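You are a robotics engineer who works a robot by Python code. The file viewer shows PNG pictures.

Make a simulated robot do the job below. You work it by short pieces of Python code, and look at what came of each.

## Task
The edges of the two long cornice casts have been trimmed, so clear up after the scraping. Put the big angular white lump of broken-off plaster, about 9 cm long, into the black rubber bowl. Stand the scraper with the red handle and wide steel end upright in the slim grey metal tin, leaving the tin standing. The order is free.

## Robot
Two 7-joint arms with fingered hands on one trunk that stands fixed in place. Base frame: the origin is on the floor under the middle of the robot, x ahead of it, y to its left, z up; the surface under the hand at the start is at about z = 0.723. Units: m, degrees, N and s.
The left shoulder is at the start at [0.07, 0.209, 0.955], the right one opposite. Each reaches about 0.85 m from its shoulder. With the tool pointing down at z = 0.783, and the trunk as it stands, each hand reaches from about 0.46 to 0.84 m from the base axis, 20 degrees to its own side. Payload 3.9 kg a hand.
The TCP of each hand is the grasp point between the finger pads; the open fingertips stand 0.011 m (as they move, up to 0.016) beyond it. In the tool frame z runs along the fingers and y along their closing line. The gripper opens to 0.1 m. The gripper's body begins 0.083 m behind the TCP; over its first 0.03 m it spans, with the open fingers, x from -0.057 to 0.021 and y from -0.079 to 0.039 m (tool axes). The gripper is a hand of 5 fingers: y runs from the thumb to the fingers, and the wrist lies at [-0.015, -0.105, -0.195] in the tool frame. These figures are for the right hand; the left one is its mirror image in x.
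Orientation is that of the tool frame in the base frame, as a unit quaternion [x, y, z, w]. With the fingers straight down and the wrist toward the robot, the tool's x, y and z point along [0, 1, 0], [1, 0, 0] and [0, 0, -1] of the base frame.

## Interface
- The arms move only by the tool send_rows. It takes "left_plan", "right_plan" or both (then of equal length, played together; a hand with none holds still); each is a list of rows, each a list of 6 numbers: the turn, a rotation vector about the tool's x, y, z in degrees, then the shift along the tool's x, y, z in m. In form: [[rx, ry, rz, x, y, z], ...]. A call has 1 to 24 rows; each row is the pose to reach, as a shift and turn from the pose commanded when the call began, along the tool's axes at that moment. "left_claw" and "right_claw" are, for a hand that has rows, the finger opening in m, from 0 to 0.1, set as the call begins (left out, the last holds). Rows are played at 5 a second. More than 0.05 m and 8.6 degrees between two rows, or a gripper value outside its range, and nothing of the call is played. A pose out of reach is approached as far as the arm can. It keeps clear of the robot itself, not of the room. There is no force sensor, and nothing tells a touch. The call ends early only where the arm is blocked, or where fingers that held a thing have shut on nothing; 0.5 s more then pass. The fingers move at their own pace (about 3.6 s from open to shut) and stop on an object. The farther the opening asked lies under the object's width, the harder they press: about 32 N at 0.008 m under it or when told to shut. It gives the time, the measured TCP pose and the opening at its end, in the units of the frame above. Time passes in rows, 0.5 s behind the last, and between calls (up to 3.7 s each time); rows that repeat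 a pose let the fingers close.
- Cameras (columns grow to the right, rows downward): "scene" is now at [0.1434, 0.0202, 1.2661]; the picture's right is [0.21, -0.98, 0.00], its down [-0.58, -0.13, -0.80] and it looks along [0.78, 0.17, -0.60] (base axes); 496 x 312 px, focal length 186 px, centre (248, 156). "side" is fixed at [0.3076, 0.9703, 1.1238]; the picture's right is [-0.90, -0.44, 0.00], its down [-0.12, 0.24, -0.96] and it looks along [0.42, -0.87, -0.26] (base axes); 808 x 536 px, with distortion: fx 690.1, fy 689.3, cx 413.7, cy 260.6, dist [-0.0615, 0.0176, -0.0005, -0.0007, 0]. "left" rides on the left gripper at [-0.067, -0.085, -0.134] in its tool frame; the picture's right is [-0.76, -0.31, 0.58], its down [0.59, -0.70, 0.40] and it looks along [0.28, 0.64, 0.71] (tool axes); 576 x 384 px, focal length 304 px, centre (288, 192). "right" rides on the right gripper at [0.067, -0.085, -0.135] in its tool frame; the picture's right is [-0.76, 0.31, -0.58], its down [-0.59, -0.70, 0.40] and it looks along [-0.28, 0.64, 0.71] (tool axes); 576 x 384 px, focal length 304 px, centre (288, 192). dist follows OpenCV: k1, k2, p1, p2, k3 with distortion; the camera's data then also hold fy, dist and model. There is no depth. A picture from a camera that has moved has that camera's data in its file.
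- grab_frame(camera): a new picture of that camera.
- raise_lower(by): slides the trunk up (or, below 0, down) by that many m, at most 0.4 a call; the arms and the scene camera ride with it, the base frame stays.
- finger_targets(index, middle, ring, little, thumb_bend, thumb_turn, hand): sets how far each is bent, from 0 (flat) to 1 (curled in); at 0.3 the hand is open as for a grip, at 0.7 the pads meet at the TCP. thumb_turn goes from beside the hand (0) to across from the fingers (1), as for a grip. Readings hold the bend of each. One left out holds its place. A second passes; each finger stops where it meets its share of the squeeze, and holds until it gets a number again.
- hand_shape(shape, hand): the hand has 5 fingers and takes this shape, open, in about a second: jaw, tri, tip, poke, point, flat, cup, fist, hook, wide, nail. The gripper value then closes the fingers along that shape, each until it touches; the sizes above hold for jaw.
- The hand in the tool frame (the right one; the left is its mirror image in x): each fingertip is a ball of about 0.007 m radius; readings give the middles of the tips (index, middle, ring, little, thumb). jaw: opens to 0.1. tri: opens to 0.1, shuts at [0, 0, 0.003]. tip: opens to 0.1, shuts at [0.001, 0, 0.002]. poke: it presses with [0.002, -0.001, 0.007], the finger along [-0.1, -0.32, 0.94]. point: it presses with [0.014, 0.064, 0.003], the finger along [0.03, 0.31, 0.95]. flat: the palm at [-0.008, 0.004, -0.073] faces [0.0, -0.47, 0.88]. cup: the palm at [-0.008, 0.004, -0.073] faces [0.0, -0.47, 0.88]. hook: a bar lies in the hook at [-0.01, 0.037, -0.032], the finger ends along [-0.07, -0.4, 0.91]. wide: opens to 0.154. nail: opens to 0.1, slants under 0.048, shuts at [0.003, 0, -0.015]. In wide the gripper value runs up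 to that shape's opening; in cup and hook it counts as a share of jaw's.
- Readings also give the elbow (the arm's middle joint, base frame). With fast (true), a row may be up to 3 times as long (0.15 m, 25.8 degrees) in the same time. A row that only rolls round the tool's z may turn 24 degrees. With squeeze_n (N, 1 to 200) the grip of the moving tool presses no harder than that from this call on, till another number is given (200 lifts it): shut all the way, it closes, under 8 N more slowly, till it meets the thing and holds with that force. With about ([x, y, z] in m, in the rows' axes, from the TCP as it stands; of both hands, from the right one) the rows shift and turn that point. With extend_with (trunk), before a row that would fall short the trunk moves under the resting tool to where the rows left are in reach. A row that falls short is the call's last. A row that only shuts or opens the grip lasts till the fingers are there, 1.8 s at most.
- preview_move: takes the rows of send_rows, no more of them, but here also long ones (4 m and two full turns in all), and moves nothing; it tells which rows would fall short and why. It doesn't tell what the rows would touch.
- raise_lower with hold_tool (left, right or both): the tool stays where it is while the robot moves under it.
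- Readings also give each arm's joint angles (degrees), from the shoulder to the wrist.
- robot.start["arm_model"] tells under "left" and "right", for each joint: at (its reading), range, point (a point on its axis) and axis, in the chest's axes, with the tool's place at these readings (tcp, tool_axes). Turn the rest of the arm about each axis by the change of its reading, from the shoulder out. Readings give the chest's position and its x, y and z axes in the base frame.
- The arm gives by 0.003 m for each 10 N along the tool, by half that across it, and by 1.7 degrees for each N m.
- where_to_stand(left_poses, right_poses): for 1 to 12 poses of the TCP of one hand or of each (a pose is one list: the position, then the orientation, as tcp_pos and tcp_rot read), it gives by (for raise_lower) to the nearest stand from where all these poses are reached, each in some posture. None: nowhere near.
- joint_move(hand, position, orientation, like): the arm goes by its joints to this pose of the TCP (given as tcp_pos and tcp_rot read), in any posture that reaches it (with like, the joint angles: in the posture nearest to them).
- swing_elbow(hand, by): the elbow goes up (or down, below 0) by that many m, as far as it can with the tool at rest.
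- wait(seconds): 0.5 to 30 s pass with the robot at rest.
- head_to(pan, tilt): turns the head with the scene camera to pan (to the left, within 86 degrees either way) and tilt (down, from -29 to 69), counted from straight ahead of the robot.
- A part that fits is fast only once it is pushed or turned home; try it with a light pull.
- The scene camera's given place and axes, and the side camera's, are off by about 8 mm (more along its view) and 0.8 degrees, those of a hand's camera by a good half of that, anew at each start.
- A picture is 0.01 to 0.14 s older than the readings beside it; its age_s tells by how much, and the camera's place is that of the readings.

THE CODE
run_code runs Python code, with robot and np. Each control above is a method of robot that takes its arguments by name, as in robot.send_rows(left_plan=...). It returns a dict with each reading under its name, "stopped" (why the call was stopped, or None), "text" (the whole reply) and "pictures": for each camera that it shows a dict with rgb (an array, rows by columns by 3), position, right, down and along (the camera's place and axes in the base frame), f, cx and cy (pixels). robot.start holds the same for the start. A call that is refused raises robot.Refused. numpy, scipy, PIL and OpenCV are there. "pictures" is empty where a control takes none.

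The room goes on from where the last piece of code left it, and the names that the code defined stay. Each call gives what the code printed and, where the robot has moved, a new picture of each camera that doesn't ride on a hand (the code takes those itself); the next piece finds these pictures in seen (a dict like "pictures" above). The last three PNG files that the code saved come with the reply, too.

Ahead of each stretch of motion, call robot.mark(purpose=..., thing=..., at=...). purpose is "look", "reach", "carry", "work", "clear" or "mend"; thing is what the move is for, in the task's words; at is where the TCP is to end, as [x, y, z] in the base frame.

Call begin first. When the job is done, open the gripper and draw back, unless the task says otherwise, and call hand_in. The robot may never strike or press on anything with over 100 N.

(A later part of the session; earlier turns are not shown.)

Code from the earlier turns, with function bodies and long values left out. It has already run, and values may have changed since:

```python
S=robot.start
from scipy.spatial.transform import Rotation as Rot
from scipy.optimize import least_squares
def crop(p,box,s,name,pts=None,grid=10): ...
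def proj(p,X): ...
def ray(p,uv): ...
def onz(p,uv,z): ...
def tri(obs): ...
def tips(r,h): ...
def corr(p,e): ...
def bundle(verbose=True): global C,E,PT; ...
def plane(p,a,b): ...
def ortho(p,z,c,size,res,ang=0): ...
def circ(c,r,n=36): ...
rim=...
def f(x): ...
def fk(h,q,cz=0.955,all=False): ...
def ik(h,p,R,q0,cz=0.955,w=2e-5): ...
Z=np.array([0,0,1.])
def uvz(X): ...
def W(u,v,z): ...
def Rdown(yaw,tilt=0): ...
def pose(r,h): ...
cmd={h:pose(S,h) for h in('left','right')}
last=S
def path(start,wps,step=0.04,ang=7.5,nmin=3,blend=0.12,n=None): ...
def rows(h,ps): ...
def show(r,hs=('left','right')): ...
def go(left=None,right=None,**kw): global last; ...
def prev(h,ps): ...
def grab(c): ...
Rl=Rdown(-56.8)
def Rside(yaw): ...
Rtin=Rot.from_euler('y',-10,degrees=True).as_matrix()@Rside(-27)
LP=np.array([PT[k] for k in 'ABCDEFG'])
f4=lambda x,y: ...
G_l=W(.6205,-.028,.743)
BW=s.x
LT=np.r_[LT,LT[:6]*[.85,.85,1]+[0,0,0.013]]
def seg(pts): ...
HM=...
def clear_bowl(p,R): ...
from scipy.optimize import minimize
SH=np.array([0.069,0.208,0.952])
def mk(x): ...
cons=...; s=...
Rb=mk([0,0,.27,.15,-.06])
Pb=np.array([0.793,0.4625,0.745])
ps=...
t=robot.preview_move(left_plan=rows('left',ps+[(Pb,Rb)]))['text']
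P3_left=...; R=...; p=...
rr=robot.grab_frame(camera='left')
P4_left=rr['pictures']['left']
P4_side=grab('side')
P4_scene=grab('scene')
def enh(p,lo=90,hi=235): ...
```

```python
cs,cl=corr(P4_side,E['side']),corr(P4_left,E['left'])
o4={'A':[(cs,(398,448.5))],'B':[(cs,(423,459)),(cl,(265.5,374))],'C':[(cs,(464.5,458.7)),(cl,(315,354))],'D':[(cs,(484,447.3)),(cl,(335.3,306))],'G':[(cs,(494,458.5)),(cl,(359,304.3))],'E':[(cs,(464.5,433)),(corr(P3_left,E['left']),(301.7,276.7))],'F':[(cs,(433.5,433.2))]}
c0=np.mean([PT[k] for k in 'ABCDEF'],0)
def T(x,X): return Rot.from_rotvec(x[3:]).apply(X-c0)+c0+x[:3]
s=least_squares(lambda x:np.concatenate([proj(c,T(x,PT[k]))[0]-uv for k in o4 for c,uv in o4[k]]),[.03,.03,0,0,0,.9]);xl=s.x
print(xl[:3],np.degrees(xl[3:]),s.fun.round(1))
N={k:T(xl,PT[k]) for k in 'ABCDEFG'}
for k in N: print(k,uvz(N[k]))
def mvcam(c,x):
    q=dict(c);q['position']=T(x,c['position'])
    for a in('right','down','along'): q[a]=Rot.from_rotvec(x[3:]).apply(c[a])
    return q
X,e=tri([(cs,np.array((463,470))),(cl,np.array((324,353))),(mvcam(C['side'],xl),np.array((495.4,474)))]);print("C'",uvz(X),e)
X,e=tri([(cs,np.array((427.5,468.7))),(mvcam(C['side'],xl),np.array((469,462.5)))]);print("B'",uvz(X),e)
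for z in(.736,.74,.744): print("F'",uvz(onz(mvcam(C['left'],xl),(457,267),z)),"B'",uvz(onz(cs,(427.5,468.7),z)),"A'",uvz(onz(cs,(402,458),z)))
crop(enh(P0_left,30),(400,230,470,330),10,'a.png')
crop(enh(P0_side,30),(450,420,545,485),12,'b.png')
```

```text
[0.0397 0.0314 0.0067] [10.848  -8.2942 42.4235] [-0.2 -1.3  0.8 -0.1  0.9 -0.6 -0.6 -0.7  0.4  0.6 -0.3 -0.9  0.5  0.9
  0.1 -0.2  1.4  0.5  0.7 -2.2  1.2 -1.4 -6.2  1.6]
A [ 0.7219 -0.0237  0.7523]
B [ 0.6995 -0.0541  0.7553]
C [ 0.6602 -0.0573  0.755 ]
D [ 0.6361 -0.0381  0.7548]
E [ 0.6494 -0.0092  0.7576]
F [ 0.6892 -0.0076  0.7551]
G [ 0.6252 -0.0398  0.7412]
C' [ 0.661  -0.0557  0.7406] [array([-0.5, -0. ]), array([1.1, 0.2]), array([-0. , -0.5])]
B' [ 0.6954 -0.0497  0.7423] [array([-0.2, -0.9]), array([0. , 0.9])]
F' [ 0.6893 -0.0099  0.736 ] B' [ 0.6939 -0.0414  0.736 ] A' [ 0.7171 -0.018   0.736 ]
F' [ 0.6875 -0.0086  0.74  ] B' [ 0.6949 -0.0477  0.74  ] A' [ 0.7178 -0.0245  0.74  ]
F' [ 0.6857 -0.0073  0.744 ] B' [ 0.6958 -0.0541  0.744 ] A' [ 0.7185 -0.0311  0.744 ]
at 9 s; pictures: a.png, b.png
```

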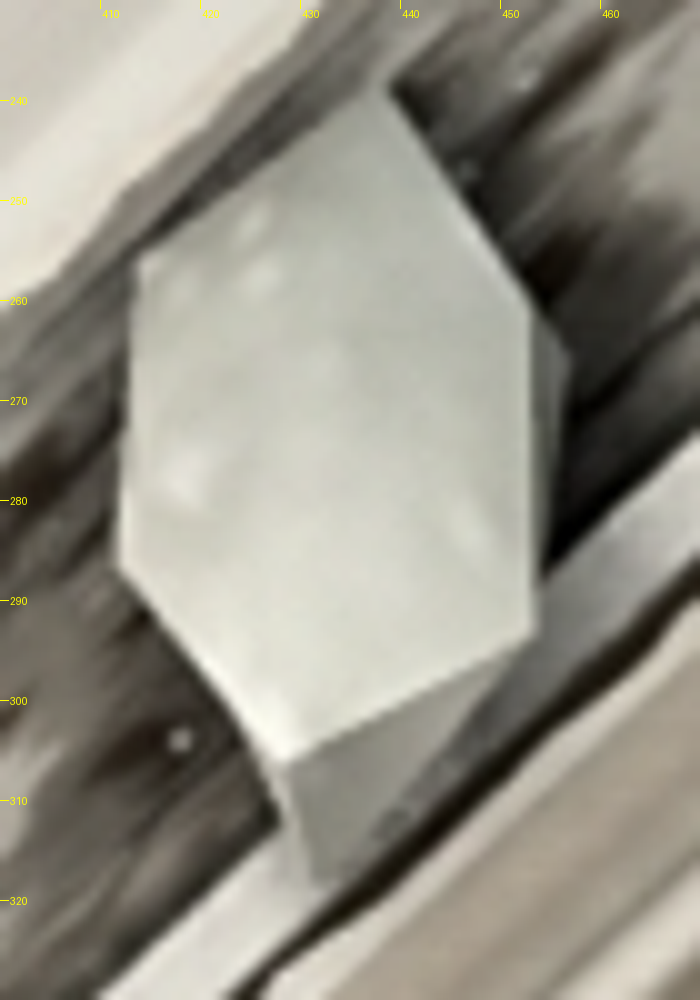

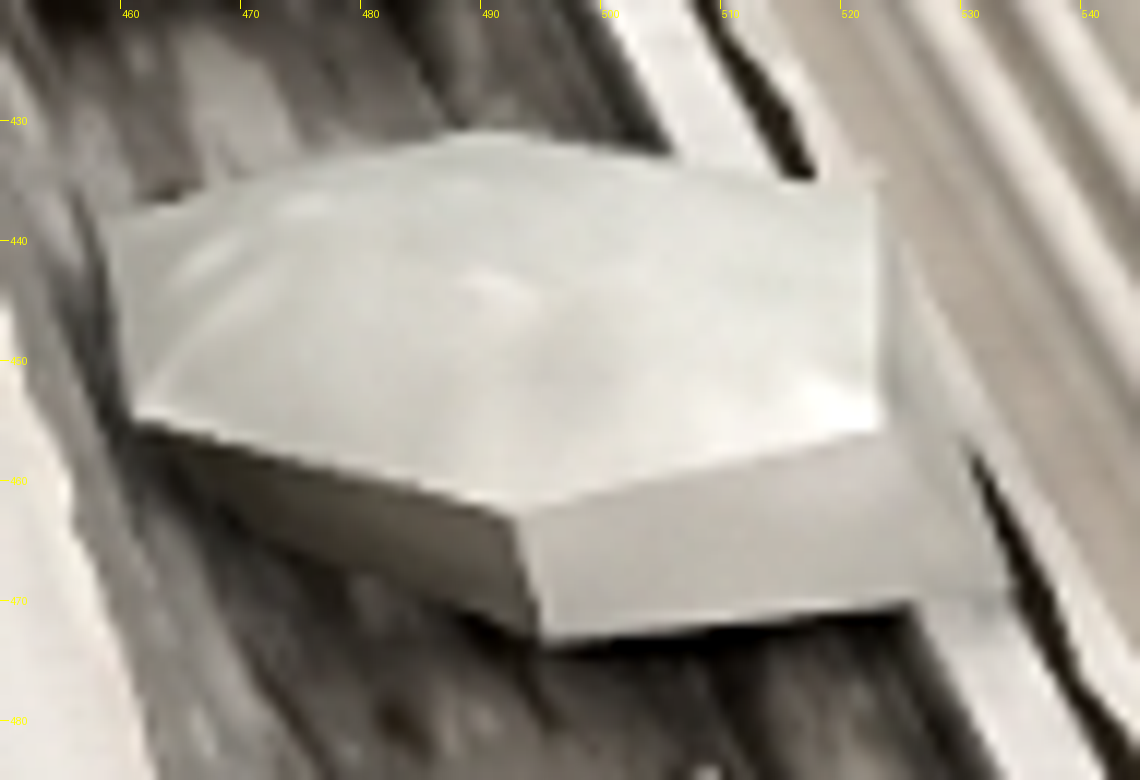

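```python
Rl=Rdown(-60.3);G_l=W(.6725,-.0323,.7525)
robot.mark(purpose='mend',thing='white lump of plaster',at=G_l.tolist())
r=go(left=path(cmd['left'],[(W(.6725,-.0323,.785),Rl)],n=8),left_claw=0.074)
P5_left=grab('left');P5_side=grab('side')
LP=np.array([N[k] for k in 'ABCDEFG'])
c=corr(P5_left,E['left'])
crop(enh(c,30),(220,160,420,384),5,'a.png',proj(c,np.r_[LP,tips(r,'left')]),grid=20)
c=corr(P5_side,E['side'])
crop(c,(360,330,540,500),5,'b.png',proj(c,np.r_[LP,tips(r,'left')]))
```

```text
t 11.5 stopped None chest [-0.001, -0.0011, 0.9523]
left [0.5452 0.3963 0.7851] err [0.0001 0.0011 0.0001] [ 0.1  0.3 -0.3] w 0.0739 q [129.7, 71.0, 43.2, 78.1, -19.6, -79.6, -45.4] elbow [0.1717, 0.4759, 1.0104] 
  tips [[-0.0093, 0.0435, 0.0019], [0.0095, 0.0445, 0.0041], [0.0239, -0.0155, -0.0404], [0.0329, -0.0163, -0.0493], [0.0002, -0.0452, 0.0027]] [0.41, 0.4, 0.93, 0.96, 0.4, 0.99]
at 11 s; pictures: scene, side, a.png, b.png
```

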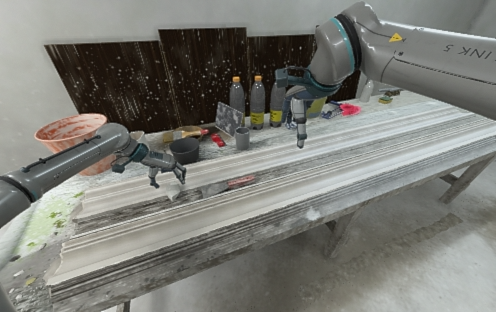

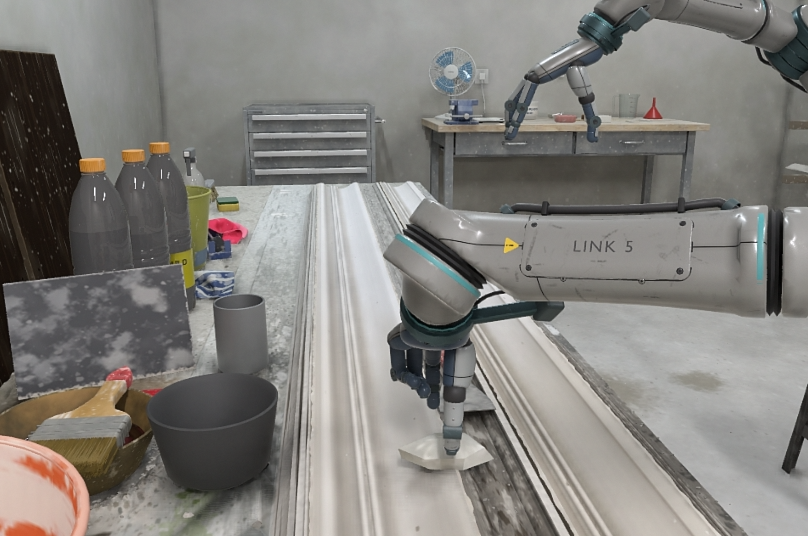

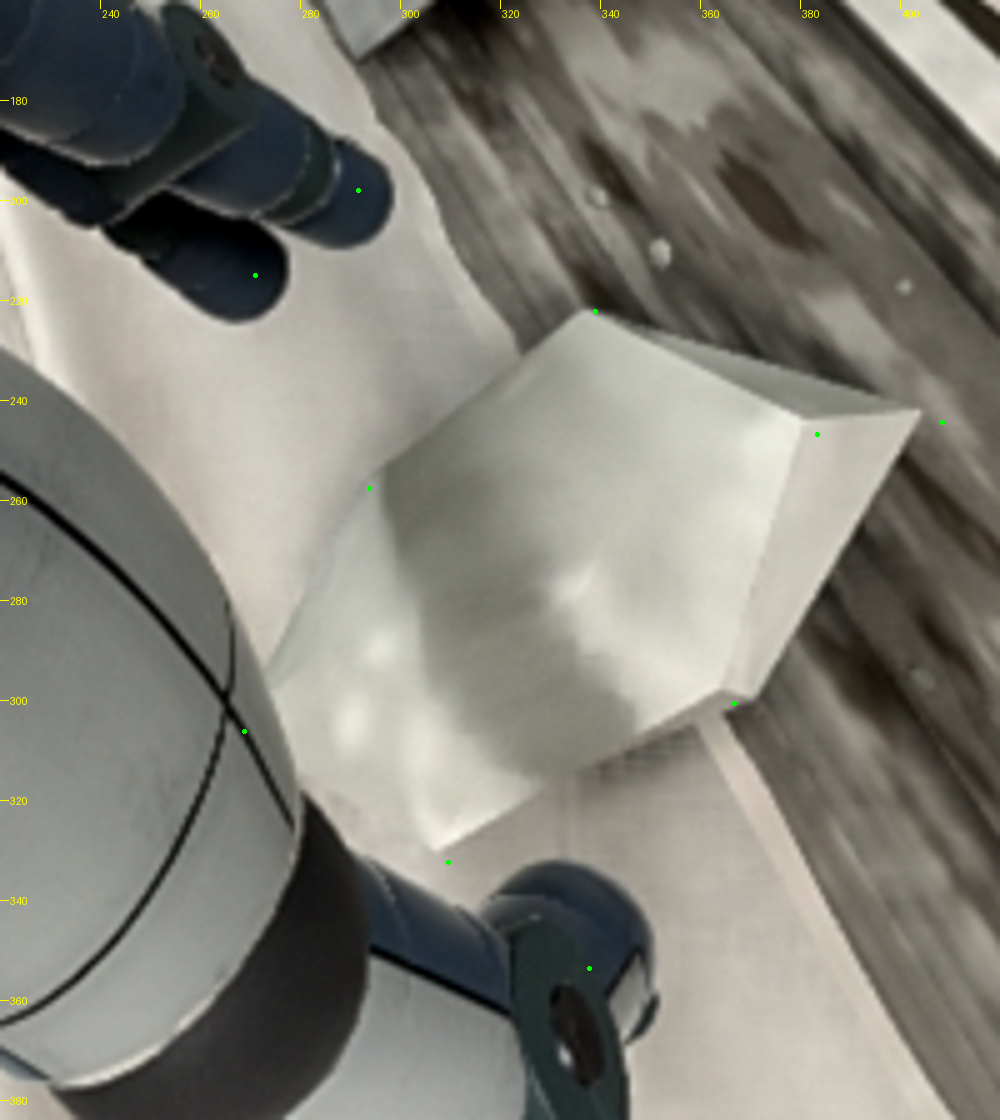

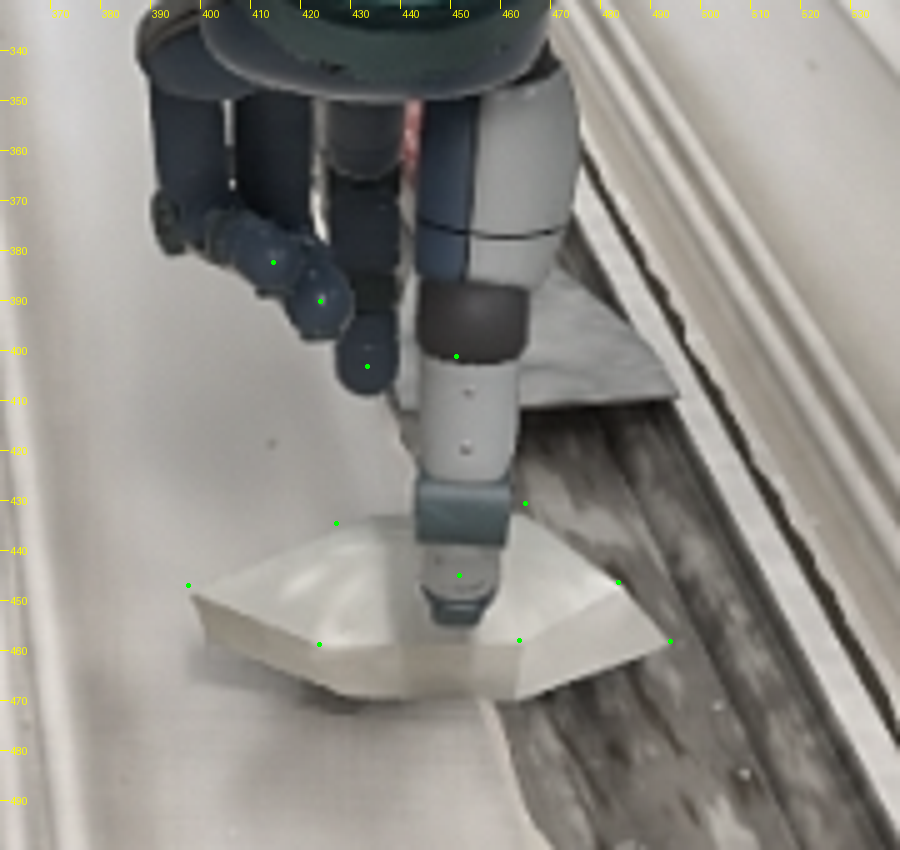

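```python
G_l=W(.673,-.031,.7522)
robot.mark(purpose='mend',thing='white lump of plaster',at=G_l.tolist())
r=go(left=path(cmd['left'],[(G_l,Rl)],n=4))
r=go(left=[cmd['left']],left_claw=0.0,squeeze_n=12)
P6_left=grab('left');P6_side=grab('side')
c=corr(P6_left,E['left'])
crop(enh(c,30),(220,160,420,384),5,'a.png',proj(c,np.r_[LP,tips(r,'left')]),grid=20)
c=corr(P6_side,E['side'])
crop(c,(360,330,540,500),5,'b.png',proj(c,np.r_[LP,tips(r,'left')]))
```

```text
t 12.5 stopped None chest [-0.0011, -0.0011, 0.9523]
left [0.5462 0.397  0.7517] err [ 0.      0.0026 -0.0005] [-0.1  0.2 -0.3] w 0.074 q [125.9, 70.8, 42.4, 78.1, -19.8, -74.9, -49.8] elbow [0.1766, 0.4745, 1.0002] 
  tips [[-0.0093, 0.0435, 0.0019], [0.0095, 0.0445, 0.0041], [0.0239, -0.0155, -0.0404], [0.0329, -0.0163, -0.0493], [0.0002, -0.0452, 0.0027]] [0.41, 0.4, 0.93, 0.96, 0.4, 0.99]
t 14.8 stopped None chest [-0.0011, -0.0011, 0.9523]
left [0.5461 0.3969 0.7519] err [-0.0001  0.0025 -0.0003] [-0.1  0.3 -0.4] w 0.0424 q [125.9, 70.8, 42.4, 78.1, -19.9, -74.9, -49.8] elbow [0.1766, 0.4745, 1.0002] 
  tips [[-0.0091, 0.0248, 0.0033], [0.0088, 0.025, 0.0029], [0.0243, -0.0186, -0.0466], [0.0309, -0.0167, -0.0571], [0.0001, -0.0318, 0.003]] [0.56, 0.56, 0.97, 1.0, 0.53, 1.0]
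at 15 s; pictures: scene, side, a.png, b.png
```

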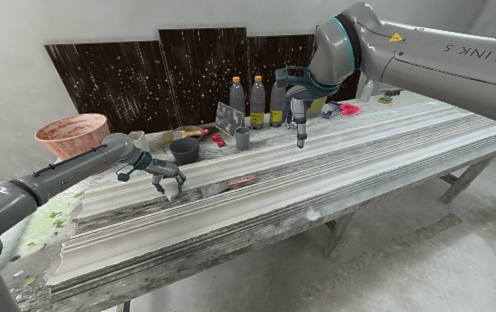

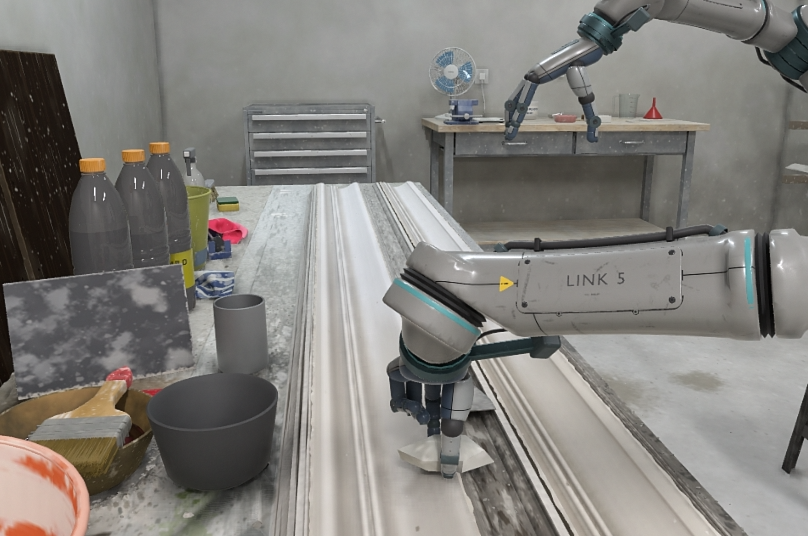

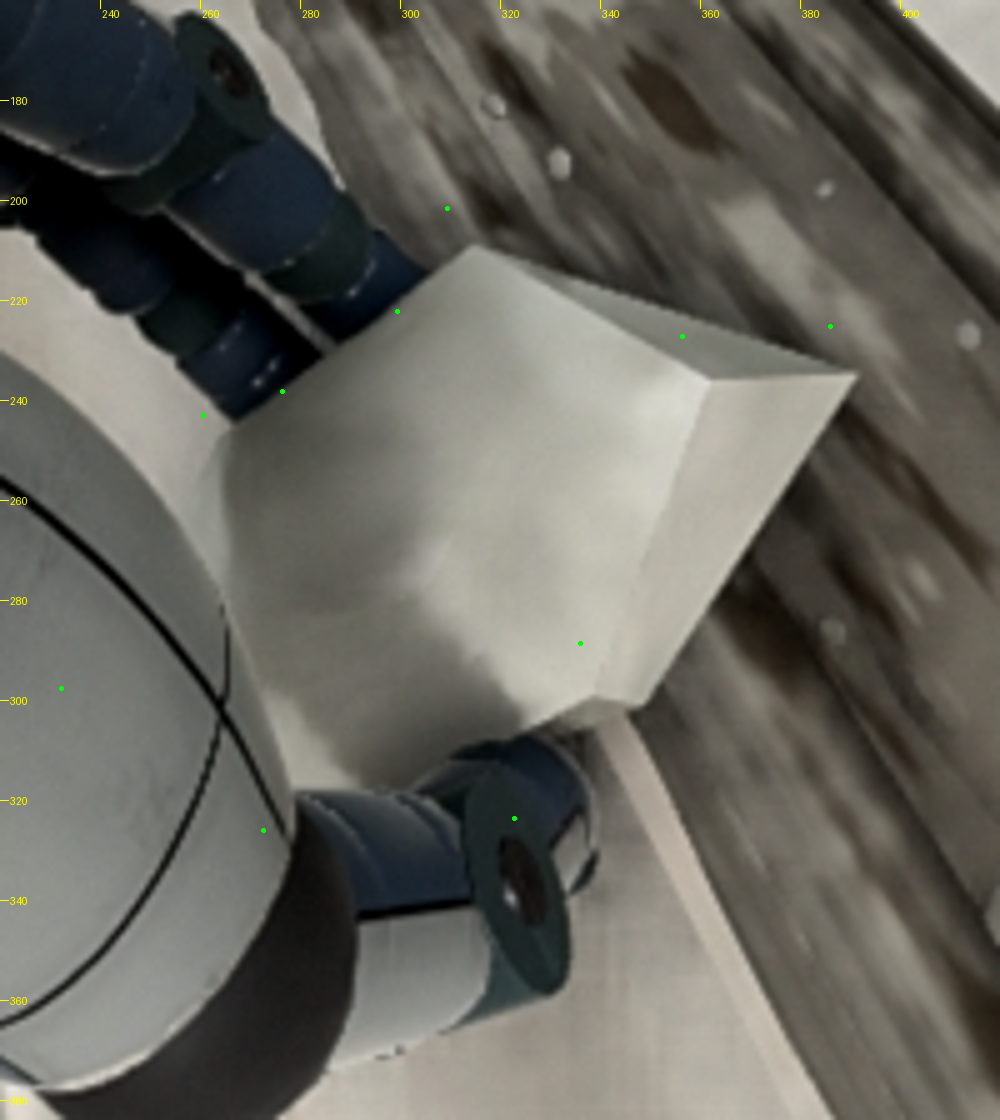

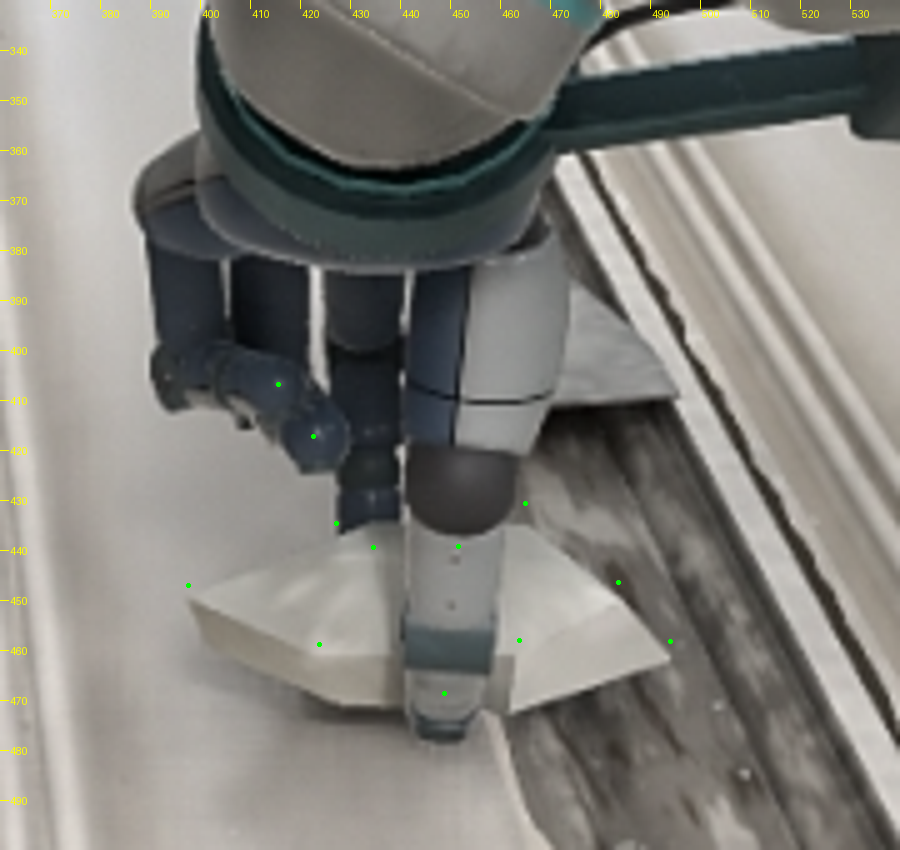

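```python
p,R=pose(last,'left')
LT=(LP-p)@R+[0,-0.004,0]
LT=np.r_[LT,LT[:6]*[.9,.9,1]+[0,0,0.014]]
HM=np.array(seg([(0,-.039,.003,.009),(0,-.046,-.016,.009),(0,-.043,-.05,.011),(0,-.036,-.09,.016),(.01,-.06,-.13,.035)])+seg([(-.009,.036,.004,.008),(-.008,.05,-.03,.009),(-.008,.03,-.07,.011)])+seg([(.009,.037,.004,.008),(.01,.052,-.033,.009),(.01,.03,-.07,.011)])
 +seg([(.023,-.018,-.044,.007),(.03,.022,-.03,.009),(.03,.028,-.07,.011)])+seg([(.033,-.017,-.05,.007),(.047,.015,-.038,.009),(.048,.022,-.072,.011),(.045,-.02,-.1,.013)])+[np.r_[a,0] for a in LT])
z=0.743
s=minimize(lambda x:-x[5]+0.01*((x[2]-.15)**2+x[4]**2),[.79,.466,.2,.16,0,0],constraints={'type':'ineq','fun':cons},method='SLSQP',options={'ftol':1e-9})
print(s.x,(LT@mk(s.x).T)[:,2].min()+z)
Rb=mk(s.x);Pb=np.r_[s.x[:2],z]
lift=[(G_l+[0,0,d],Rl) for d in(0.004,0.012)]
ps=lift+path(lift[-1],[(G_l+[0,0,0.05],Rl),(np.array([0.65,0.425,0.84]),Rdown(-15,6)),(Pb+[-0.012,-0.004,0.095],Rb),(Pb+[-0.003,-0.001,0.06],Rb)],n=21,step=0.025,ang=6,blend=0.08)
t=robot.preview_move(left_plan=rows('left',ps+[(Pb,Rb)]))['text'];print(t)
if 'fall short' not in t:
    robot.mark(purpose='carry',thing='white lump of plaster',at=Pb.tolist())
    r=go(left=ps);r7=r
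    P7_left=grab('left');P7_side=grab('side')
    p,R=pose(r,'left')
    pts=np.r_[circ(BW[:3],BW[3]),LT[:7]@R.T+p]
    c=corr(P7_left,E['left']);crop(c,(130,60,506,384),3,'a.png',proj(c,pts),grid=20)
    c=corr(P7_side,E['side']);crop(c,(120,240,340,500),4,'b.png',proj(c,np.r_[pts,HM[:,:3]@R.T+p]))
```

```text
[ 0.7921  0.4676  0.2374  0.1563 -0.0005  0.0034] 0.7257723002102882
every row is in reach
left fingertips at the last pose, as now bent (base frame): [[0.819, 0.469, 0.747], [0.812, 0.486, 0.747], [0.755, 0.478, 0.783], [0.751, 0.483, 0.793], [0.765, 0.456, 0.731]]
t 19.8 stopped None chest [-0.0008, -0.001, 0.9524]
left [0.7906 0.4658 0.8028] err [ 0.0015 -0.0008 -0.0002] [ 0.   0.1 -0.3] w 0.0406 q [111.8, 28.1, 18.2, 37.9, -42.3, -28.9, 34.1] elbow [0.3217, 0.3372, 1.0212] 
  tips [[-0.0089, 0.025, 0.0038], [0.0083, 0.0246, 0.0032], [0.0229, -0.0192, -0.055], [0.031, -0.0167, -0.0631], [0.0001, -0.0318, 0.003]] [0.56, 0.56, 1.0, 1.0, 0.53, 1.0]
at 20 s; pictures: scene, side, a.png, b.png
```

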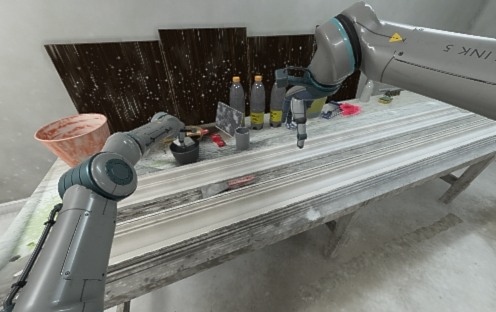

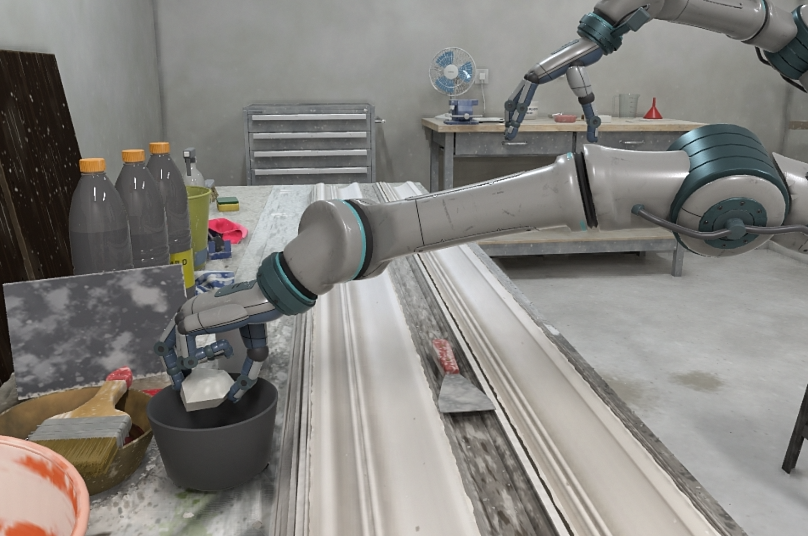

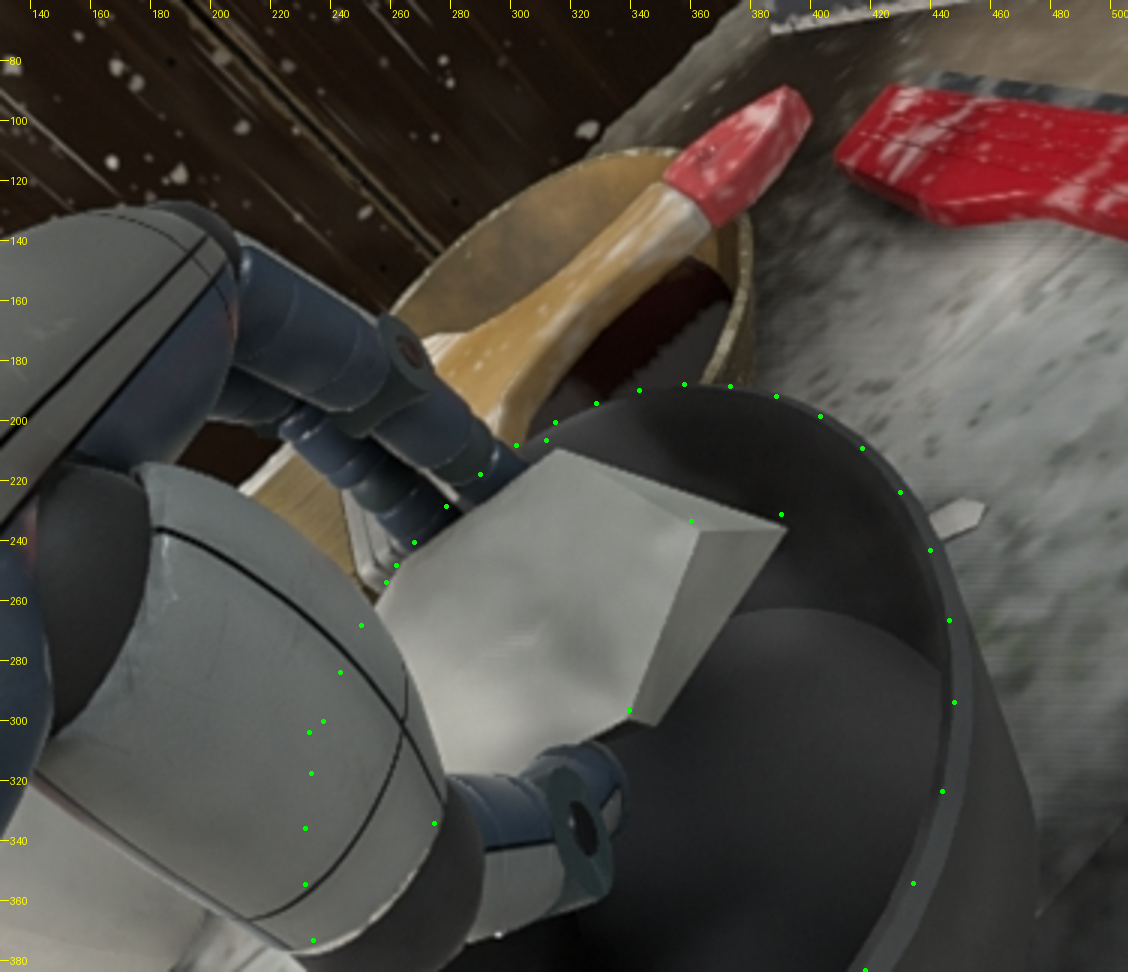

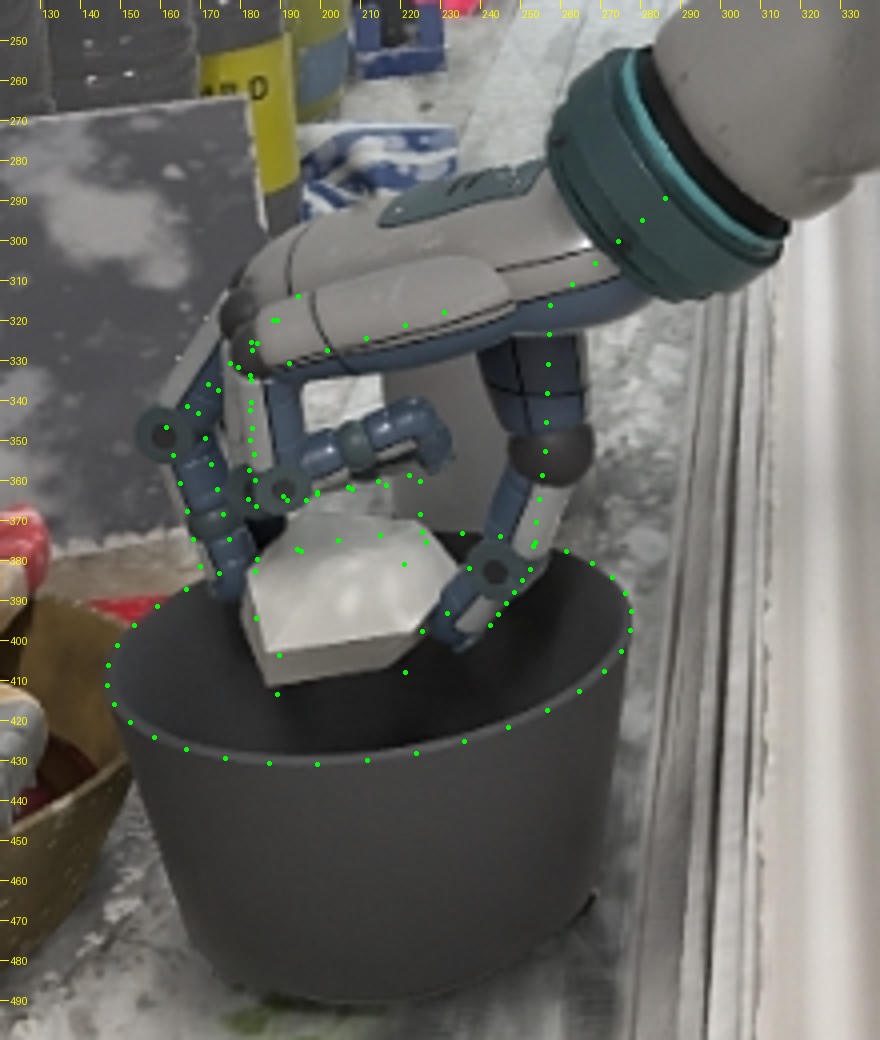

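```python
Pb=Pb+[-0.001,-0.0005,0]
robot.mark(purpose='carry',thing='white lump of plaster',at=Pb.tolist())
r=go(left=path(cmd['left'],[(Pb,Rb)],n=6))
if not r['stopped']:
    robot.mark(purpose='clear',thing='white lump of plaster',at=Pb.tolist())
    r=go(left=[cmd['left']],left_claw=0.058)
P8_left=grab('left');P8_side=grab('side')
pts=circ(BW[:3],BW[3])
c=corr(P8_left,E['left']);crop(c,(130,60,576,384),3,'a.png',proj(c,pts),grid=20)
c=corr(P8_side,E['side']);crop(c,(120,280,340,500),4,'b.png',proj(c,pts))
```

```text
t 21.5 stopped None chest [-0.001, -0.0011, 0.9524]
left [0.7911 0.4664 0.7428] err [-0.     -0.0007 -0.0002] [ 0.   0.1 -0.3] w 0.0406 q [104.7, 26.9, 16.6, 35.7, -42.5, -22.7, 34.6] elbow [0.3284, 0.3302, 0.9893] 
  tips [[-0.0089, 0.025, 0.0038], [0.0083, 0.0246, 0.0032], [0.0229, -0.0192, -0.055], [0.031, -0.0167, -0.0631], [0.0001, -0.0318, 0.003]] [0.56, 0.56, 1.0, 1.0, 0.53, 1.0]
t 22.8 stopped None chest [-0.0011, -0.001, 0.9523]
left [0.791  0.4667 0.743 ] err [-0.0001 -0.0004 -0.    ] [ 0.   0.1 -0.3] w 0.0616 q [104.7, 26.9, 16.6, 35.8, -42.6, -22.7, 34.6] elbow [0.3288, 0.3307, 0.9913] 
  tips [[-0.0089, 0.0366, 0.0039], [0.0092, 0.0354, 0.0048], [0.0241, -0.0174, -0.0423], [0.0328, -0.015, -0.0506], [-0.0003, -0.0401, 0.0031]] [0.46, 0.47, 0.94, 0.97, 0.45, 1.0]
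at 23 s; pictures: scene, side, a.png, b.png
```

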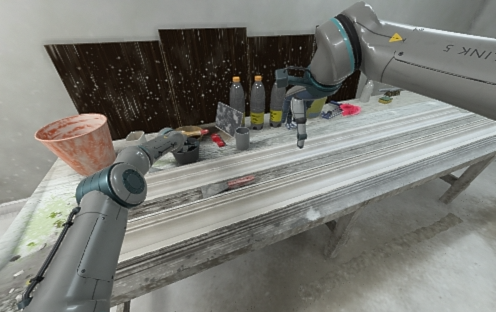

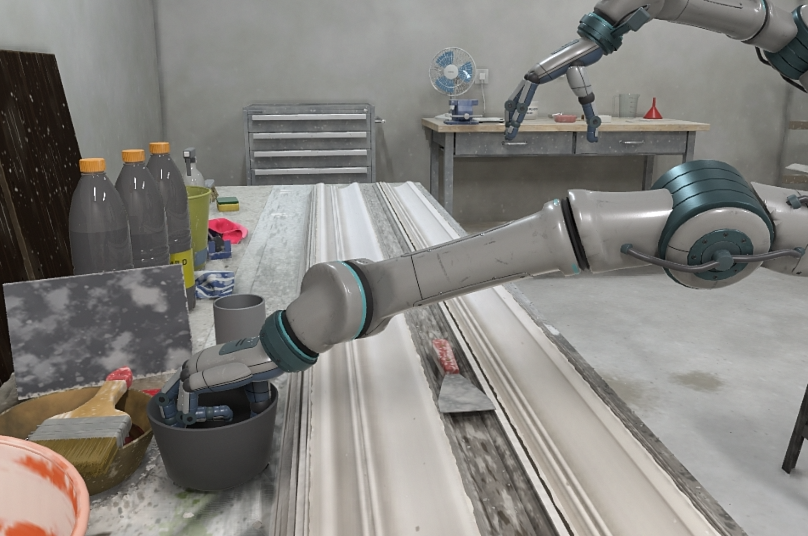

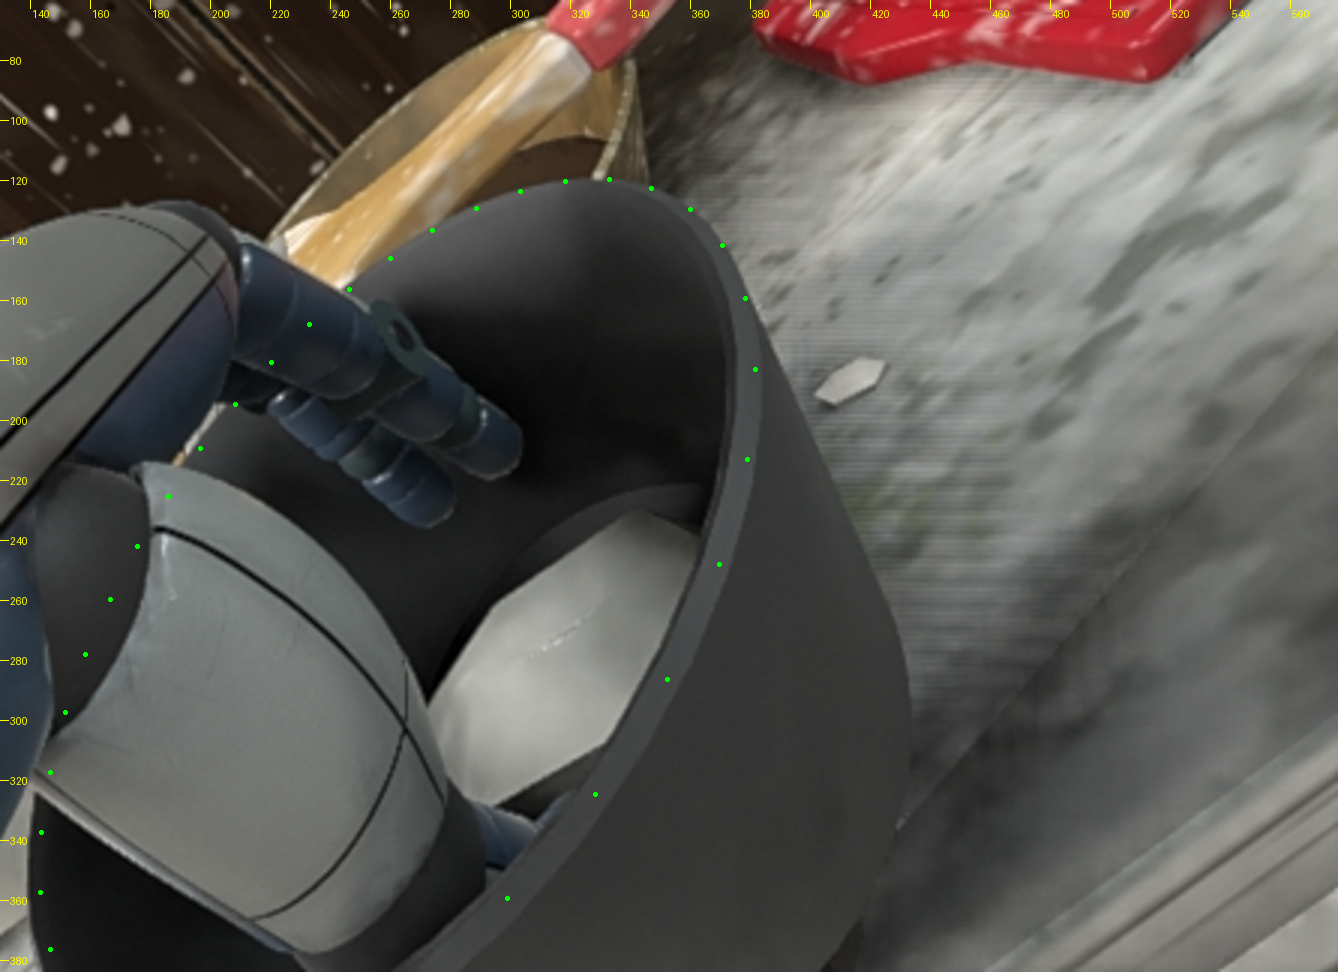

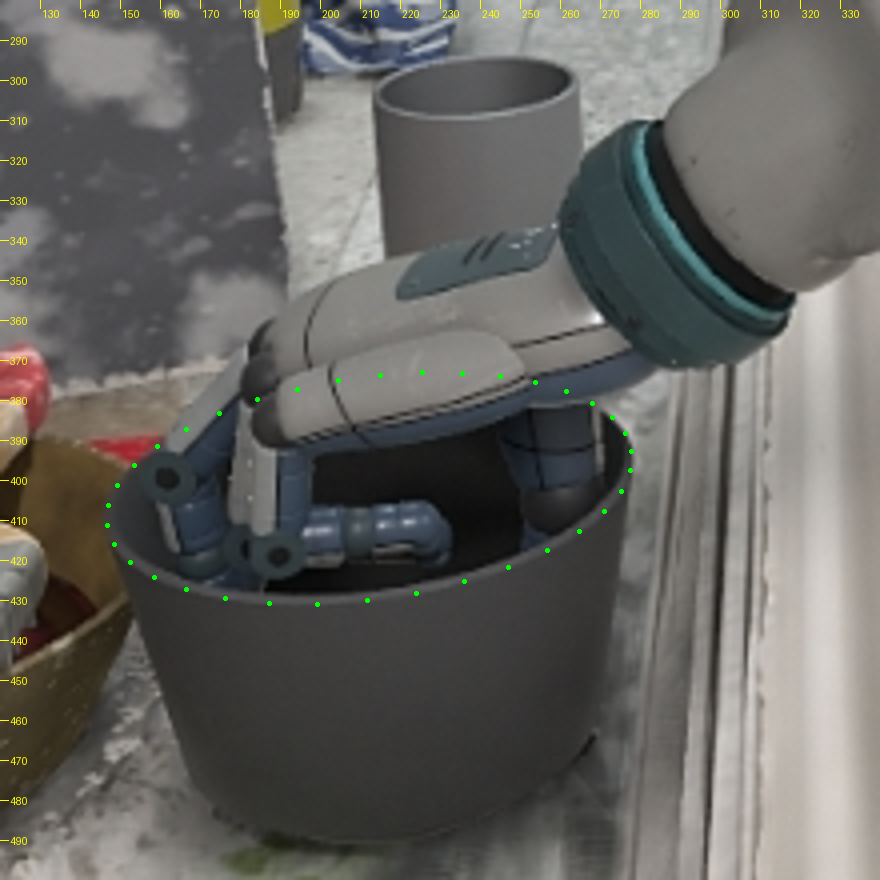

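```python
for nm,uv,z in [('neck far',(505/5,50+556/5),.748),('neck near',(478/5,50+606/5),.748),('end mid',(880/5,50+742/5),.746),('far side',(800/5,50+662/5),.747),('near side top',(775/5,50+738/5),.748),('near side bot',(765/5,50+768/5),.733)]:
    print(nm,uvz(onz(C['right'],uv,z)))
def RsideR(yaw):
    z=np.array([np.cos(np.radians(yaw)),np.sin(np.radians(yaw)),0]);x=Z
    return np.c_[x,np.cross(z,x),z]
Rr=Rdown(33.2);G_r=W(.6308,.218,.743)
kr=[(G_r+[0,0,.05],Rr),(G_r,Rr),(G_r+[0,0,.06],Rr),(np.array([.74,.15,.88]),RsideR(56))]
kl=[(Pb+[-.005,0,.09],Rb),(np.array([.70,.36,.99]),Rside(-25)),(np.array([.68,.19,1.01]),Rside(-34)),(np.array([.725,.16,1.01]),Rside(-34)),(np.array([.89,.235,1.0]),Rtin),(np.array([.893,.235,.89]),Rtin)]
for h,ks in(('right',kr),('left',kl)):
    q=last[h+'_joint angles'];st=cmd[h]
    for k in ks:
        for p,R in path(st,[k]): q,e=ik(h,p,R,q,cz=0.9523)
        st=k;print(q.round(0),round(e,4),fk(h,q,all=True)[2][3])
    prev(h,ks)
```

```text
neck far [0.6381 0.168  0.748 ]
neck near [0.6213 0.1688 0.748 ]
end mid [0.6314 0.2759 0.746 ]
far side [0.6449 0.2465 0.747 ]
near side top [0.6185 0.2487 0.748 ]
near side bot [0.616  0.2507 0.733 ]
[ 110.   -6.   62.   55.   95.   52. -167.] 0.0 [ 0.3419 -0.1547  1.0388]
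[ 106.   -6.   59.   55.   92.   47. -163.] 0.0 [ 0.3473 -0.1525  1.017 ]
[ 111.   -6.   62.   54.   95.   53. -168.] 0.0 [ 0.3407 -0.1547  1.0427]
[ 65.   7. 112.  70. -32.  44. -23.] 0.0 [ 0.3361 -0.2184  0.8411]
every row is in reach
right fingertips at the last pose, as now bent (base frame): [[0.784, 0.118, 0.886], [0.788, 0.12, 0.869], [0.786, 0.117, 0.852], [0.771, 0.102, 0.837], [0.692, 0.184, 0.88]]
[116.  28.  17.  40. -41. -31.  34.] 0.0 [0.3145 0.3372 1.0423]
[155.  29.  -5. 104. -20.  49.  59.] 0.0 [0.2014 0.3501 1.1709]
[158.  15.   8. 114.  -8.  54.  55.] 0.0 [0.2003 0.2816 1.2032]
[151.  11.  11. 103.  -2.  50.  54.] 0.0 [0.2352 0.2556 1.1883]
[111.   8.  14.  42.  -0.  37.  57.] 0.0 [0.3471 0.2409 1.0331]
[95.  6. 13. 30. -6. 42. 63.] 0.0 [0.3588 0.231  0.9524]
every row is in reach
left fingertips at the last pose, as now bent (base frame): [[0.911, 0.265, 0.902], [0.914, 0.265, 0.884], [0.852, 0.239, 0.858], [0.846, 0.244, 0.848], [0.877, 0.198, 0.887]]
at 23 s; pictures: scene, side
```

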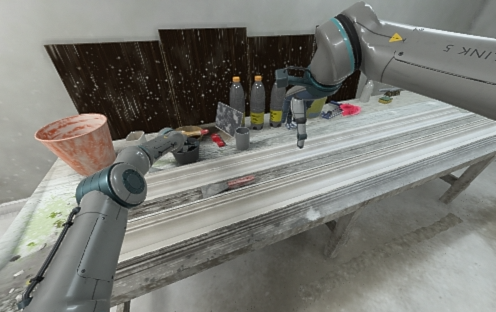

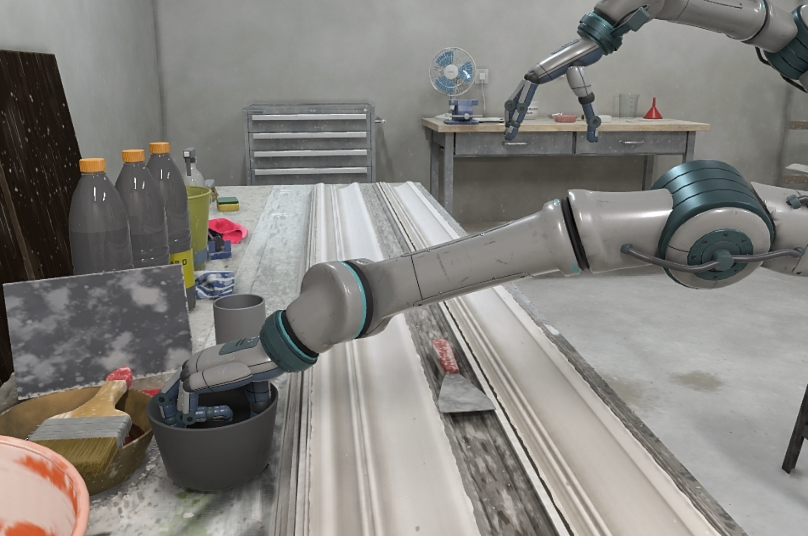

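```python
Pw=np.array([.69,.35,.99])
robot.mark(purpose='clear',thing='black rubber bowl',at=Pw.tolist())
up=[(Pb+[0,0,0.008],Rb),(Pb+[-0.001,0,0.025],Rb),(Pb+[-0.002,0,0.05],Rb)]
ps=up+path(up[-1],[(Pb+[-.006,-.002,.11],Rb),(Pw,Rside(-25))],step=0.045,ang=7,blend=0.1)
r=go(left=ps);r9=r
P9_left=grab('left')
G_r=W(.631,.208,.742)
if not r['stopped']:
    robot.mark(purpose='reach',thing='scraper with the red handle',at=G_r.tolist())
    robot.hand_shape(shape='tri',hand='right')
    cmd['right']=pose(S,'right')
    r=go(right=path(cmd['right'],[(G_r+[-0.005,-0.01,.10],Rr),(G_r+[0,0,.035],Rr)],step=0.03),right_claw=0.035);r10=r
    P10_right=grab('right');P10_side=grab('side')
    SP=np.array([PT[k] for k in('riv1','riv2','bl_near','bl_far')])
    c=corr(P10_right,E['right']);crop(c,(20,100,400,384),4,'a.png',proj(c,np.r_[SP,tips(r,'right')]),grid=20)
    c=corr(P10_side,E['side']);crop(c,(390,270,520,420),7,'b.png',proj(c,np.r_[SP,tips(r,'right')]))
    c=corr(P9_left,E['left']);crop(c,(0,0,576,384),2,'c.png',proj(c,circ(PT['tin'],.036)),grid=40)
```

```text
t 27.3 stopped None chest [-0.0012, -0.0011, 0.9519]
left [0.6898 0.3491 0.9907] err [-0.0002 -0.0009  0.0007] [-0.1  0.  -0.2] w 0.0599 q [156.0, 19.9, -9.4, 107.2, -20.9, 51.3, 67.9] elbow [0.2056, 0.3121, 1.1848] 
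  tips [[-0.0089, 0.0366, 0.0039], [0.0092, 0.0354, 0.0048], [0.023, -0.0168, -0.041], [0.0325, -0.0149, -0.0487], [0.0003, -0.037, 0.0035]] [0.46, 0.47, 0.94, 0.96, 0.46, 1.0]
t 31.2 stopped None chest [-0.001, -0.0012, 0.9524]
right [0.6405 0.1708 0.7762] err [-0.0014 -0.0006 -0.0008] [ 0.2  0.1 -0.1] w 0.0368 q [109.2, -6.4, 60.4, 55.8, 94.0, 49.9, -163.9] elbow [0.3437, -0.1512, 1.0322] 
  tips [[0.0089, 0.0237, 0.0037], [-0.0087, 0.0243, 0.003], [-0.0247, -0.0168, -0.0412], [-0.0338, -0.0161, -0.0481], [0.0002, -0.0264, 0.0029]] [0.56, 0.56, 0.94, 0.96, 0.56, 1.0]
at 31 s; pictures: scene, side, a.png, b.png, c.png
```

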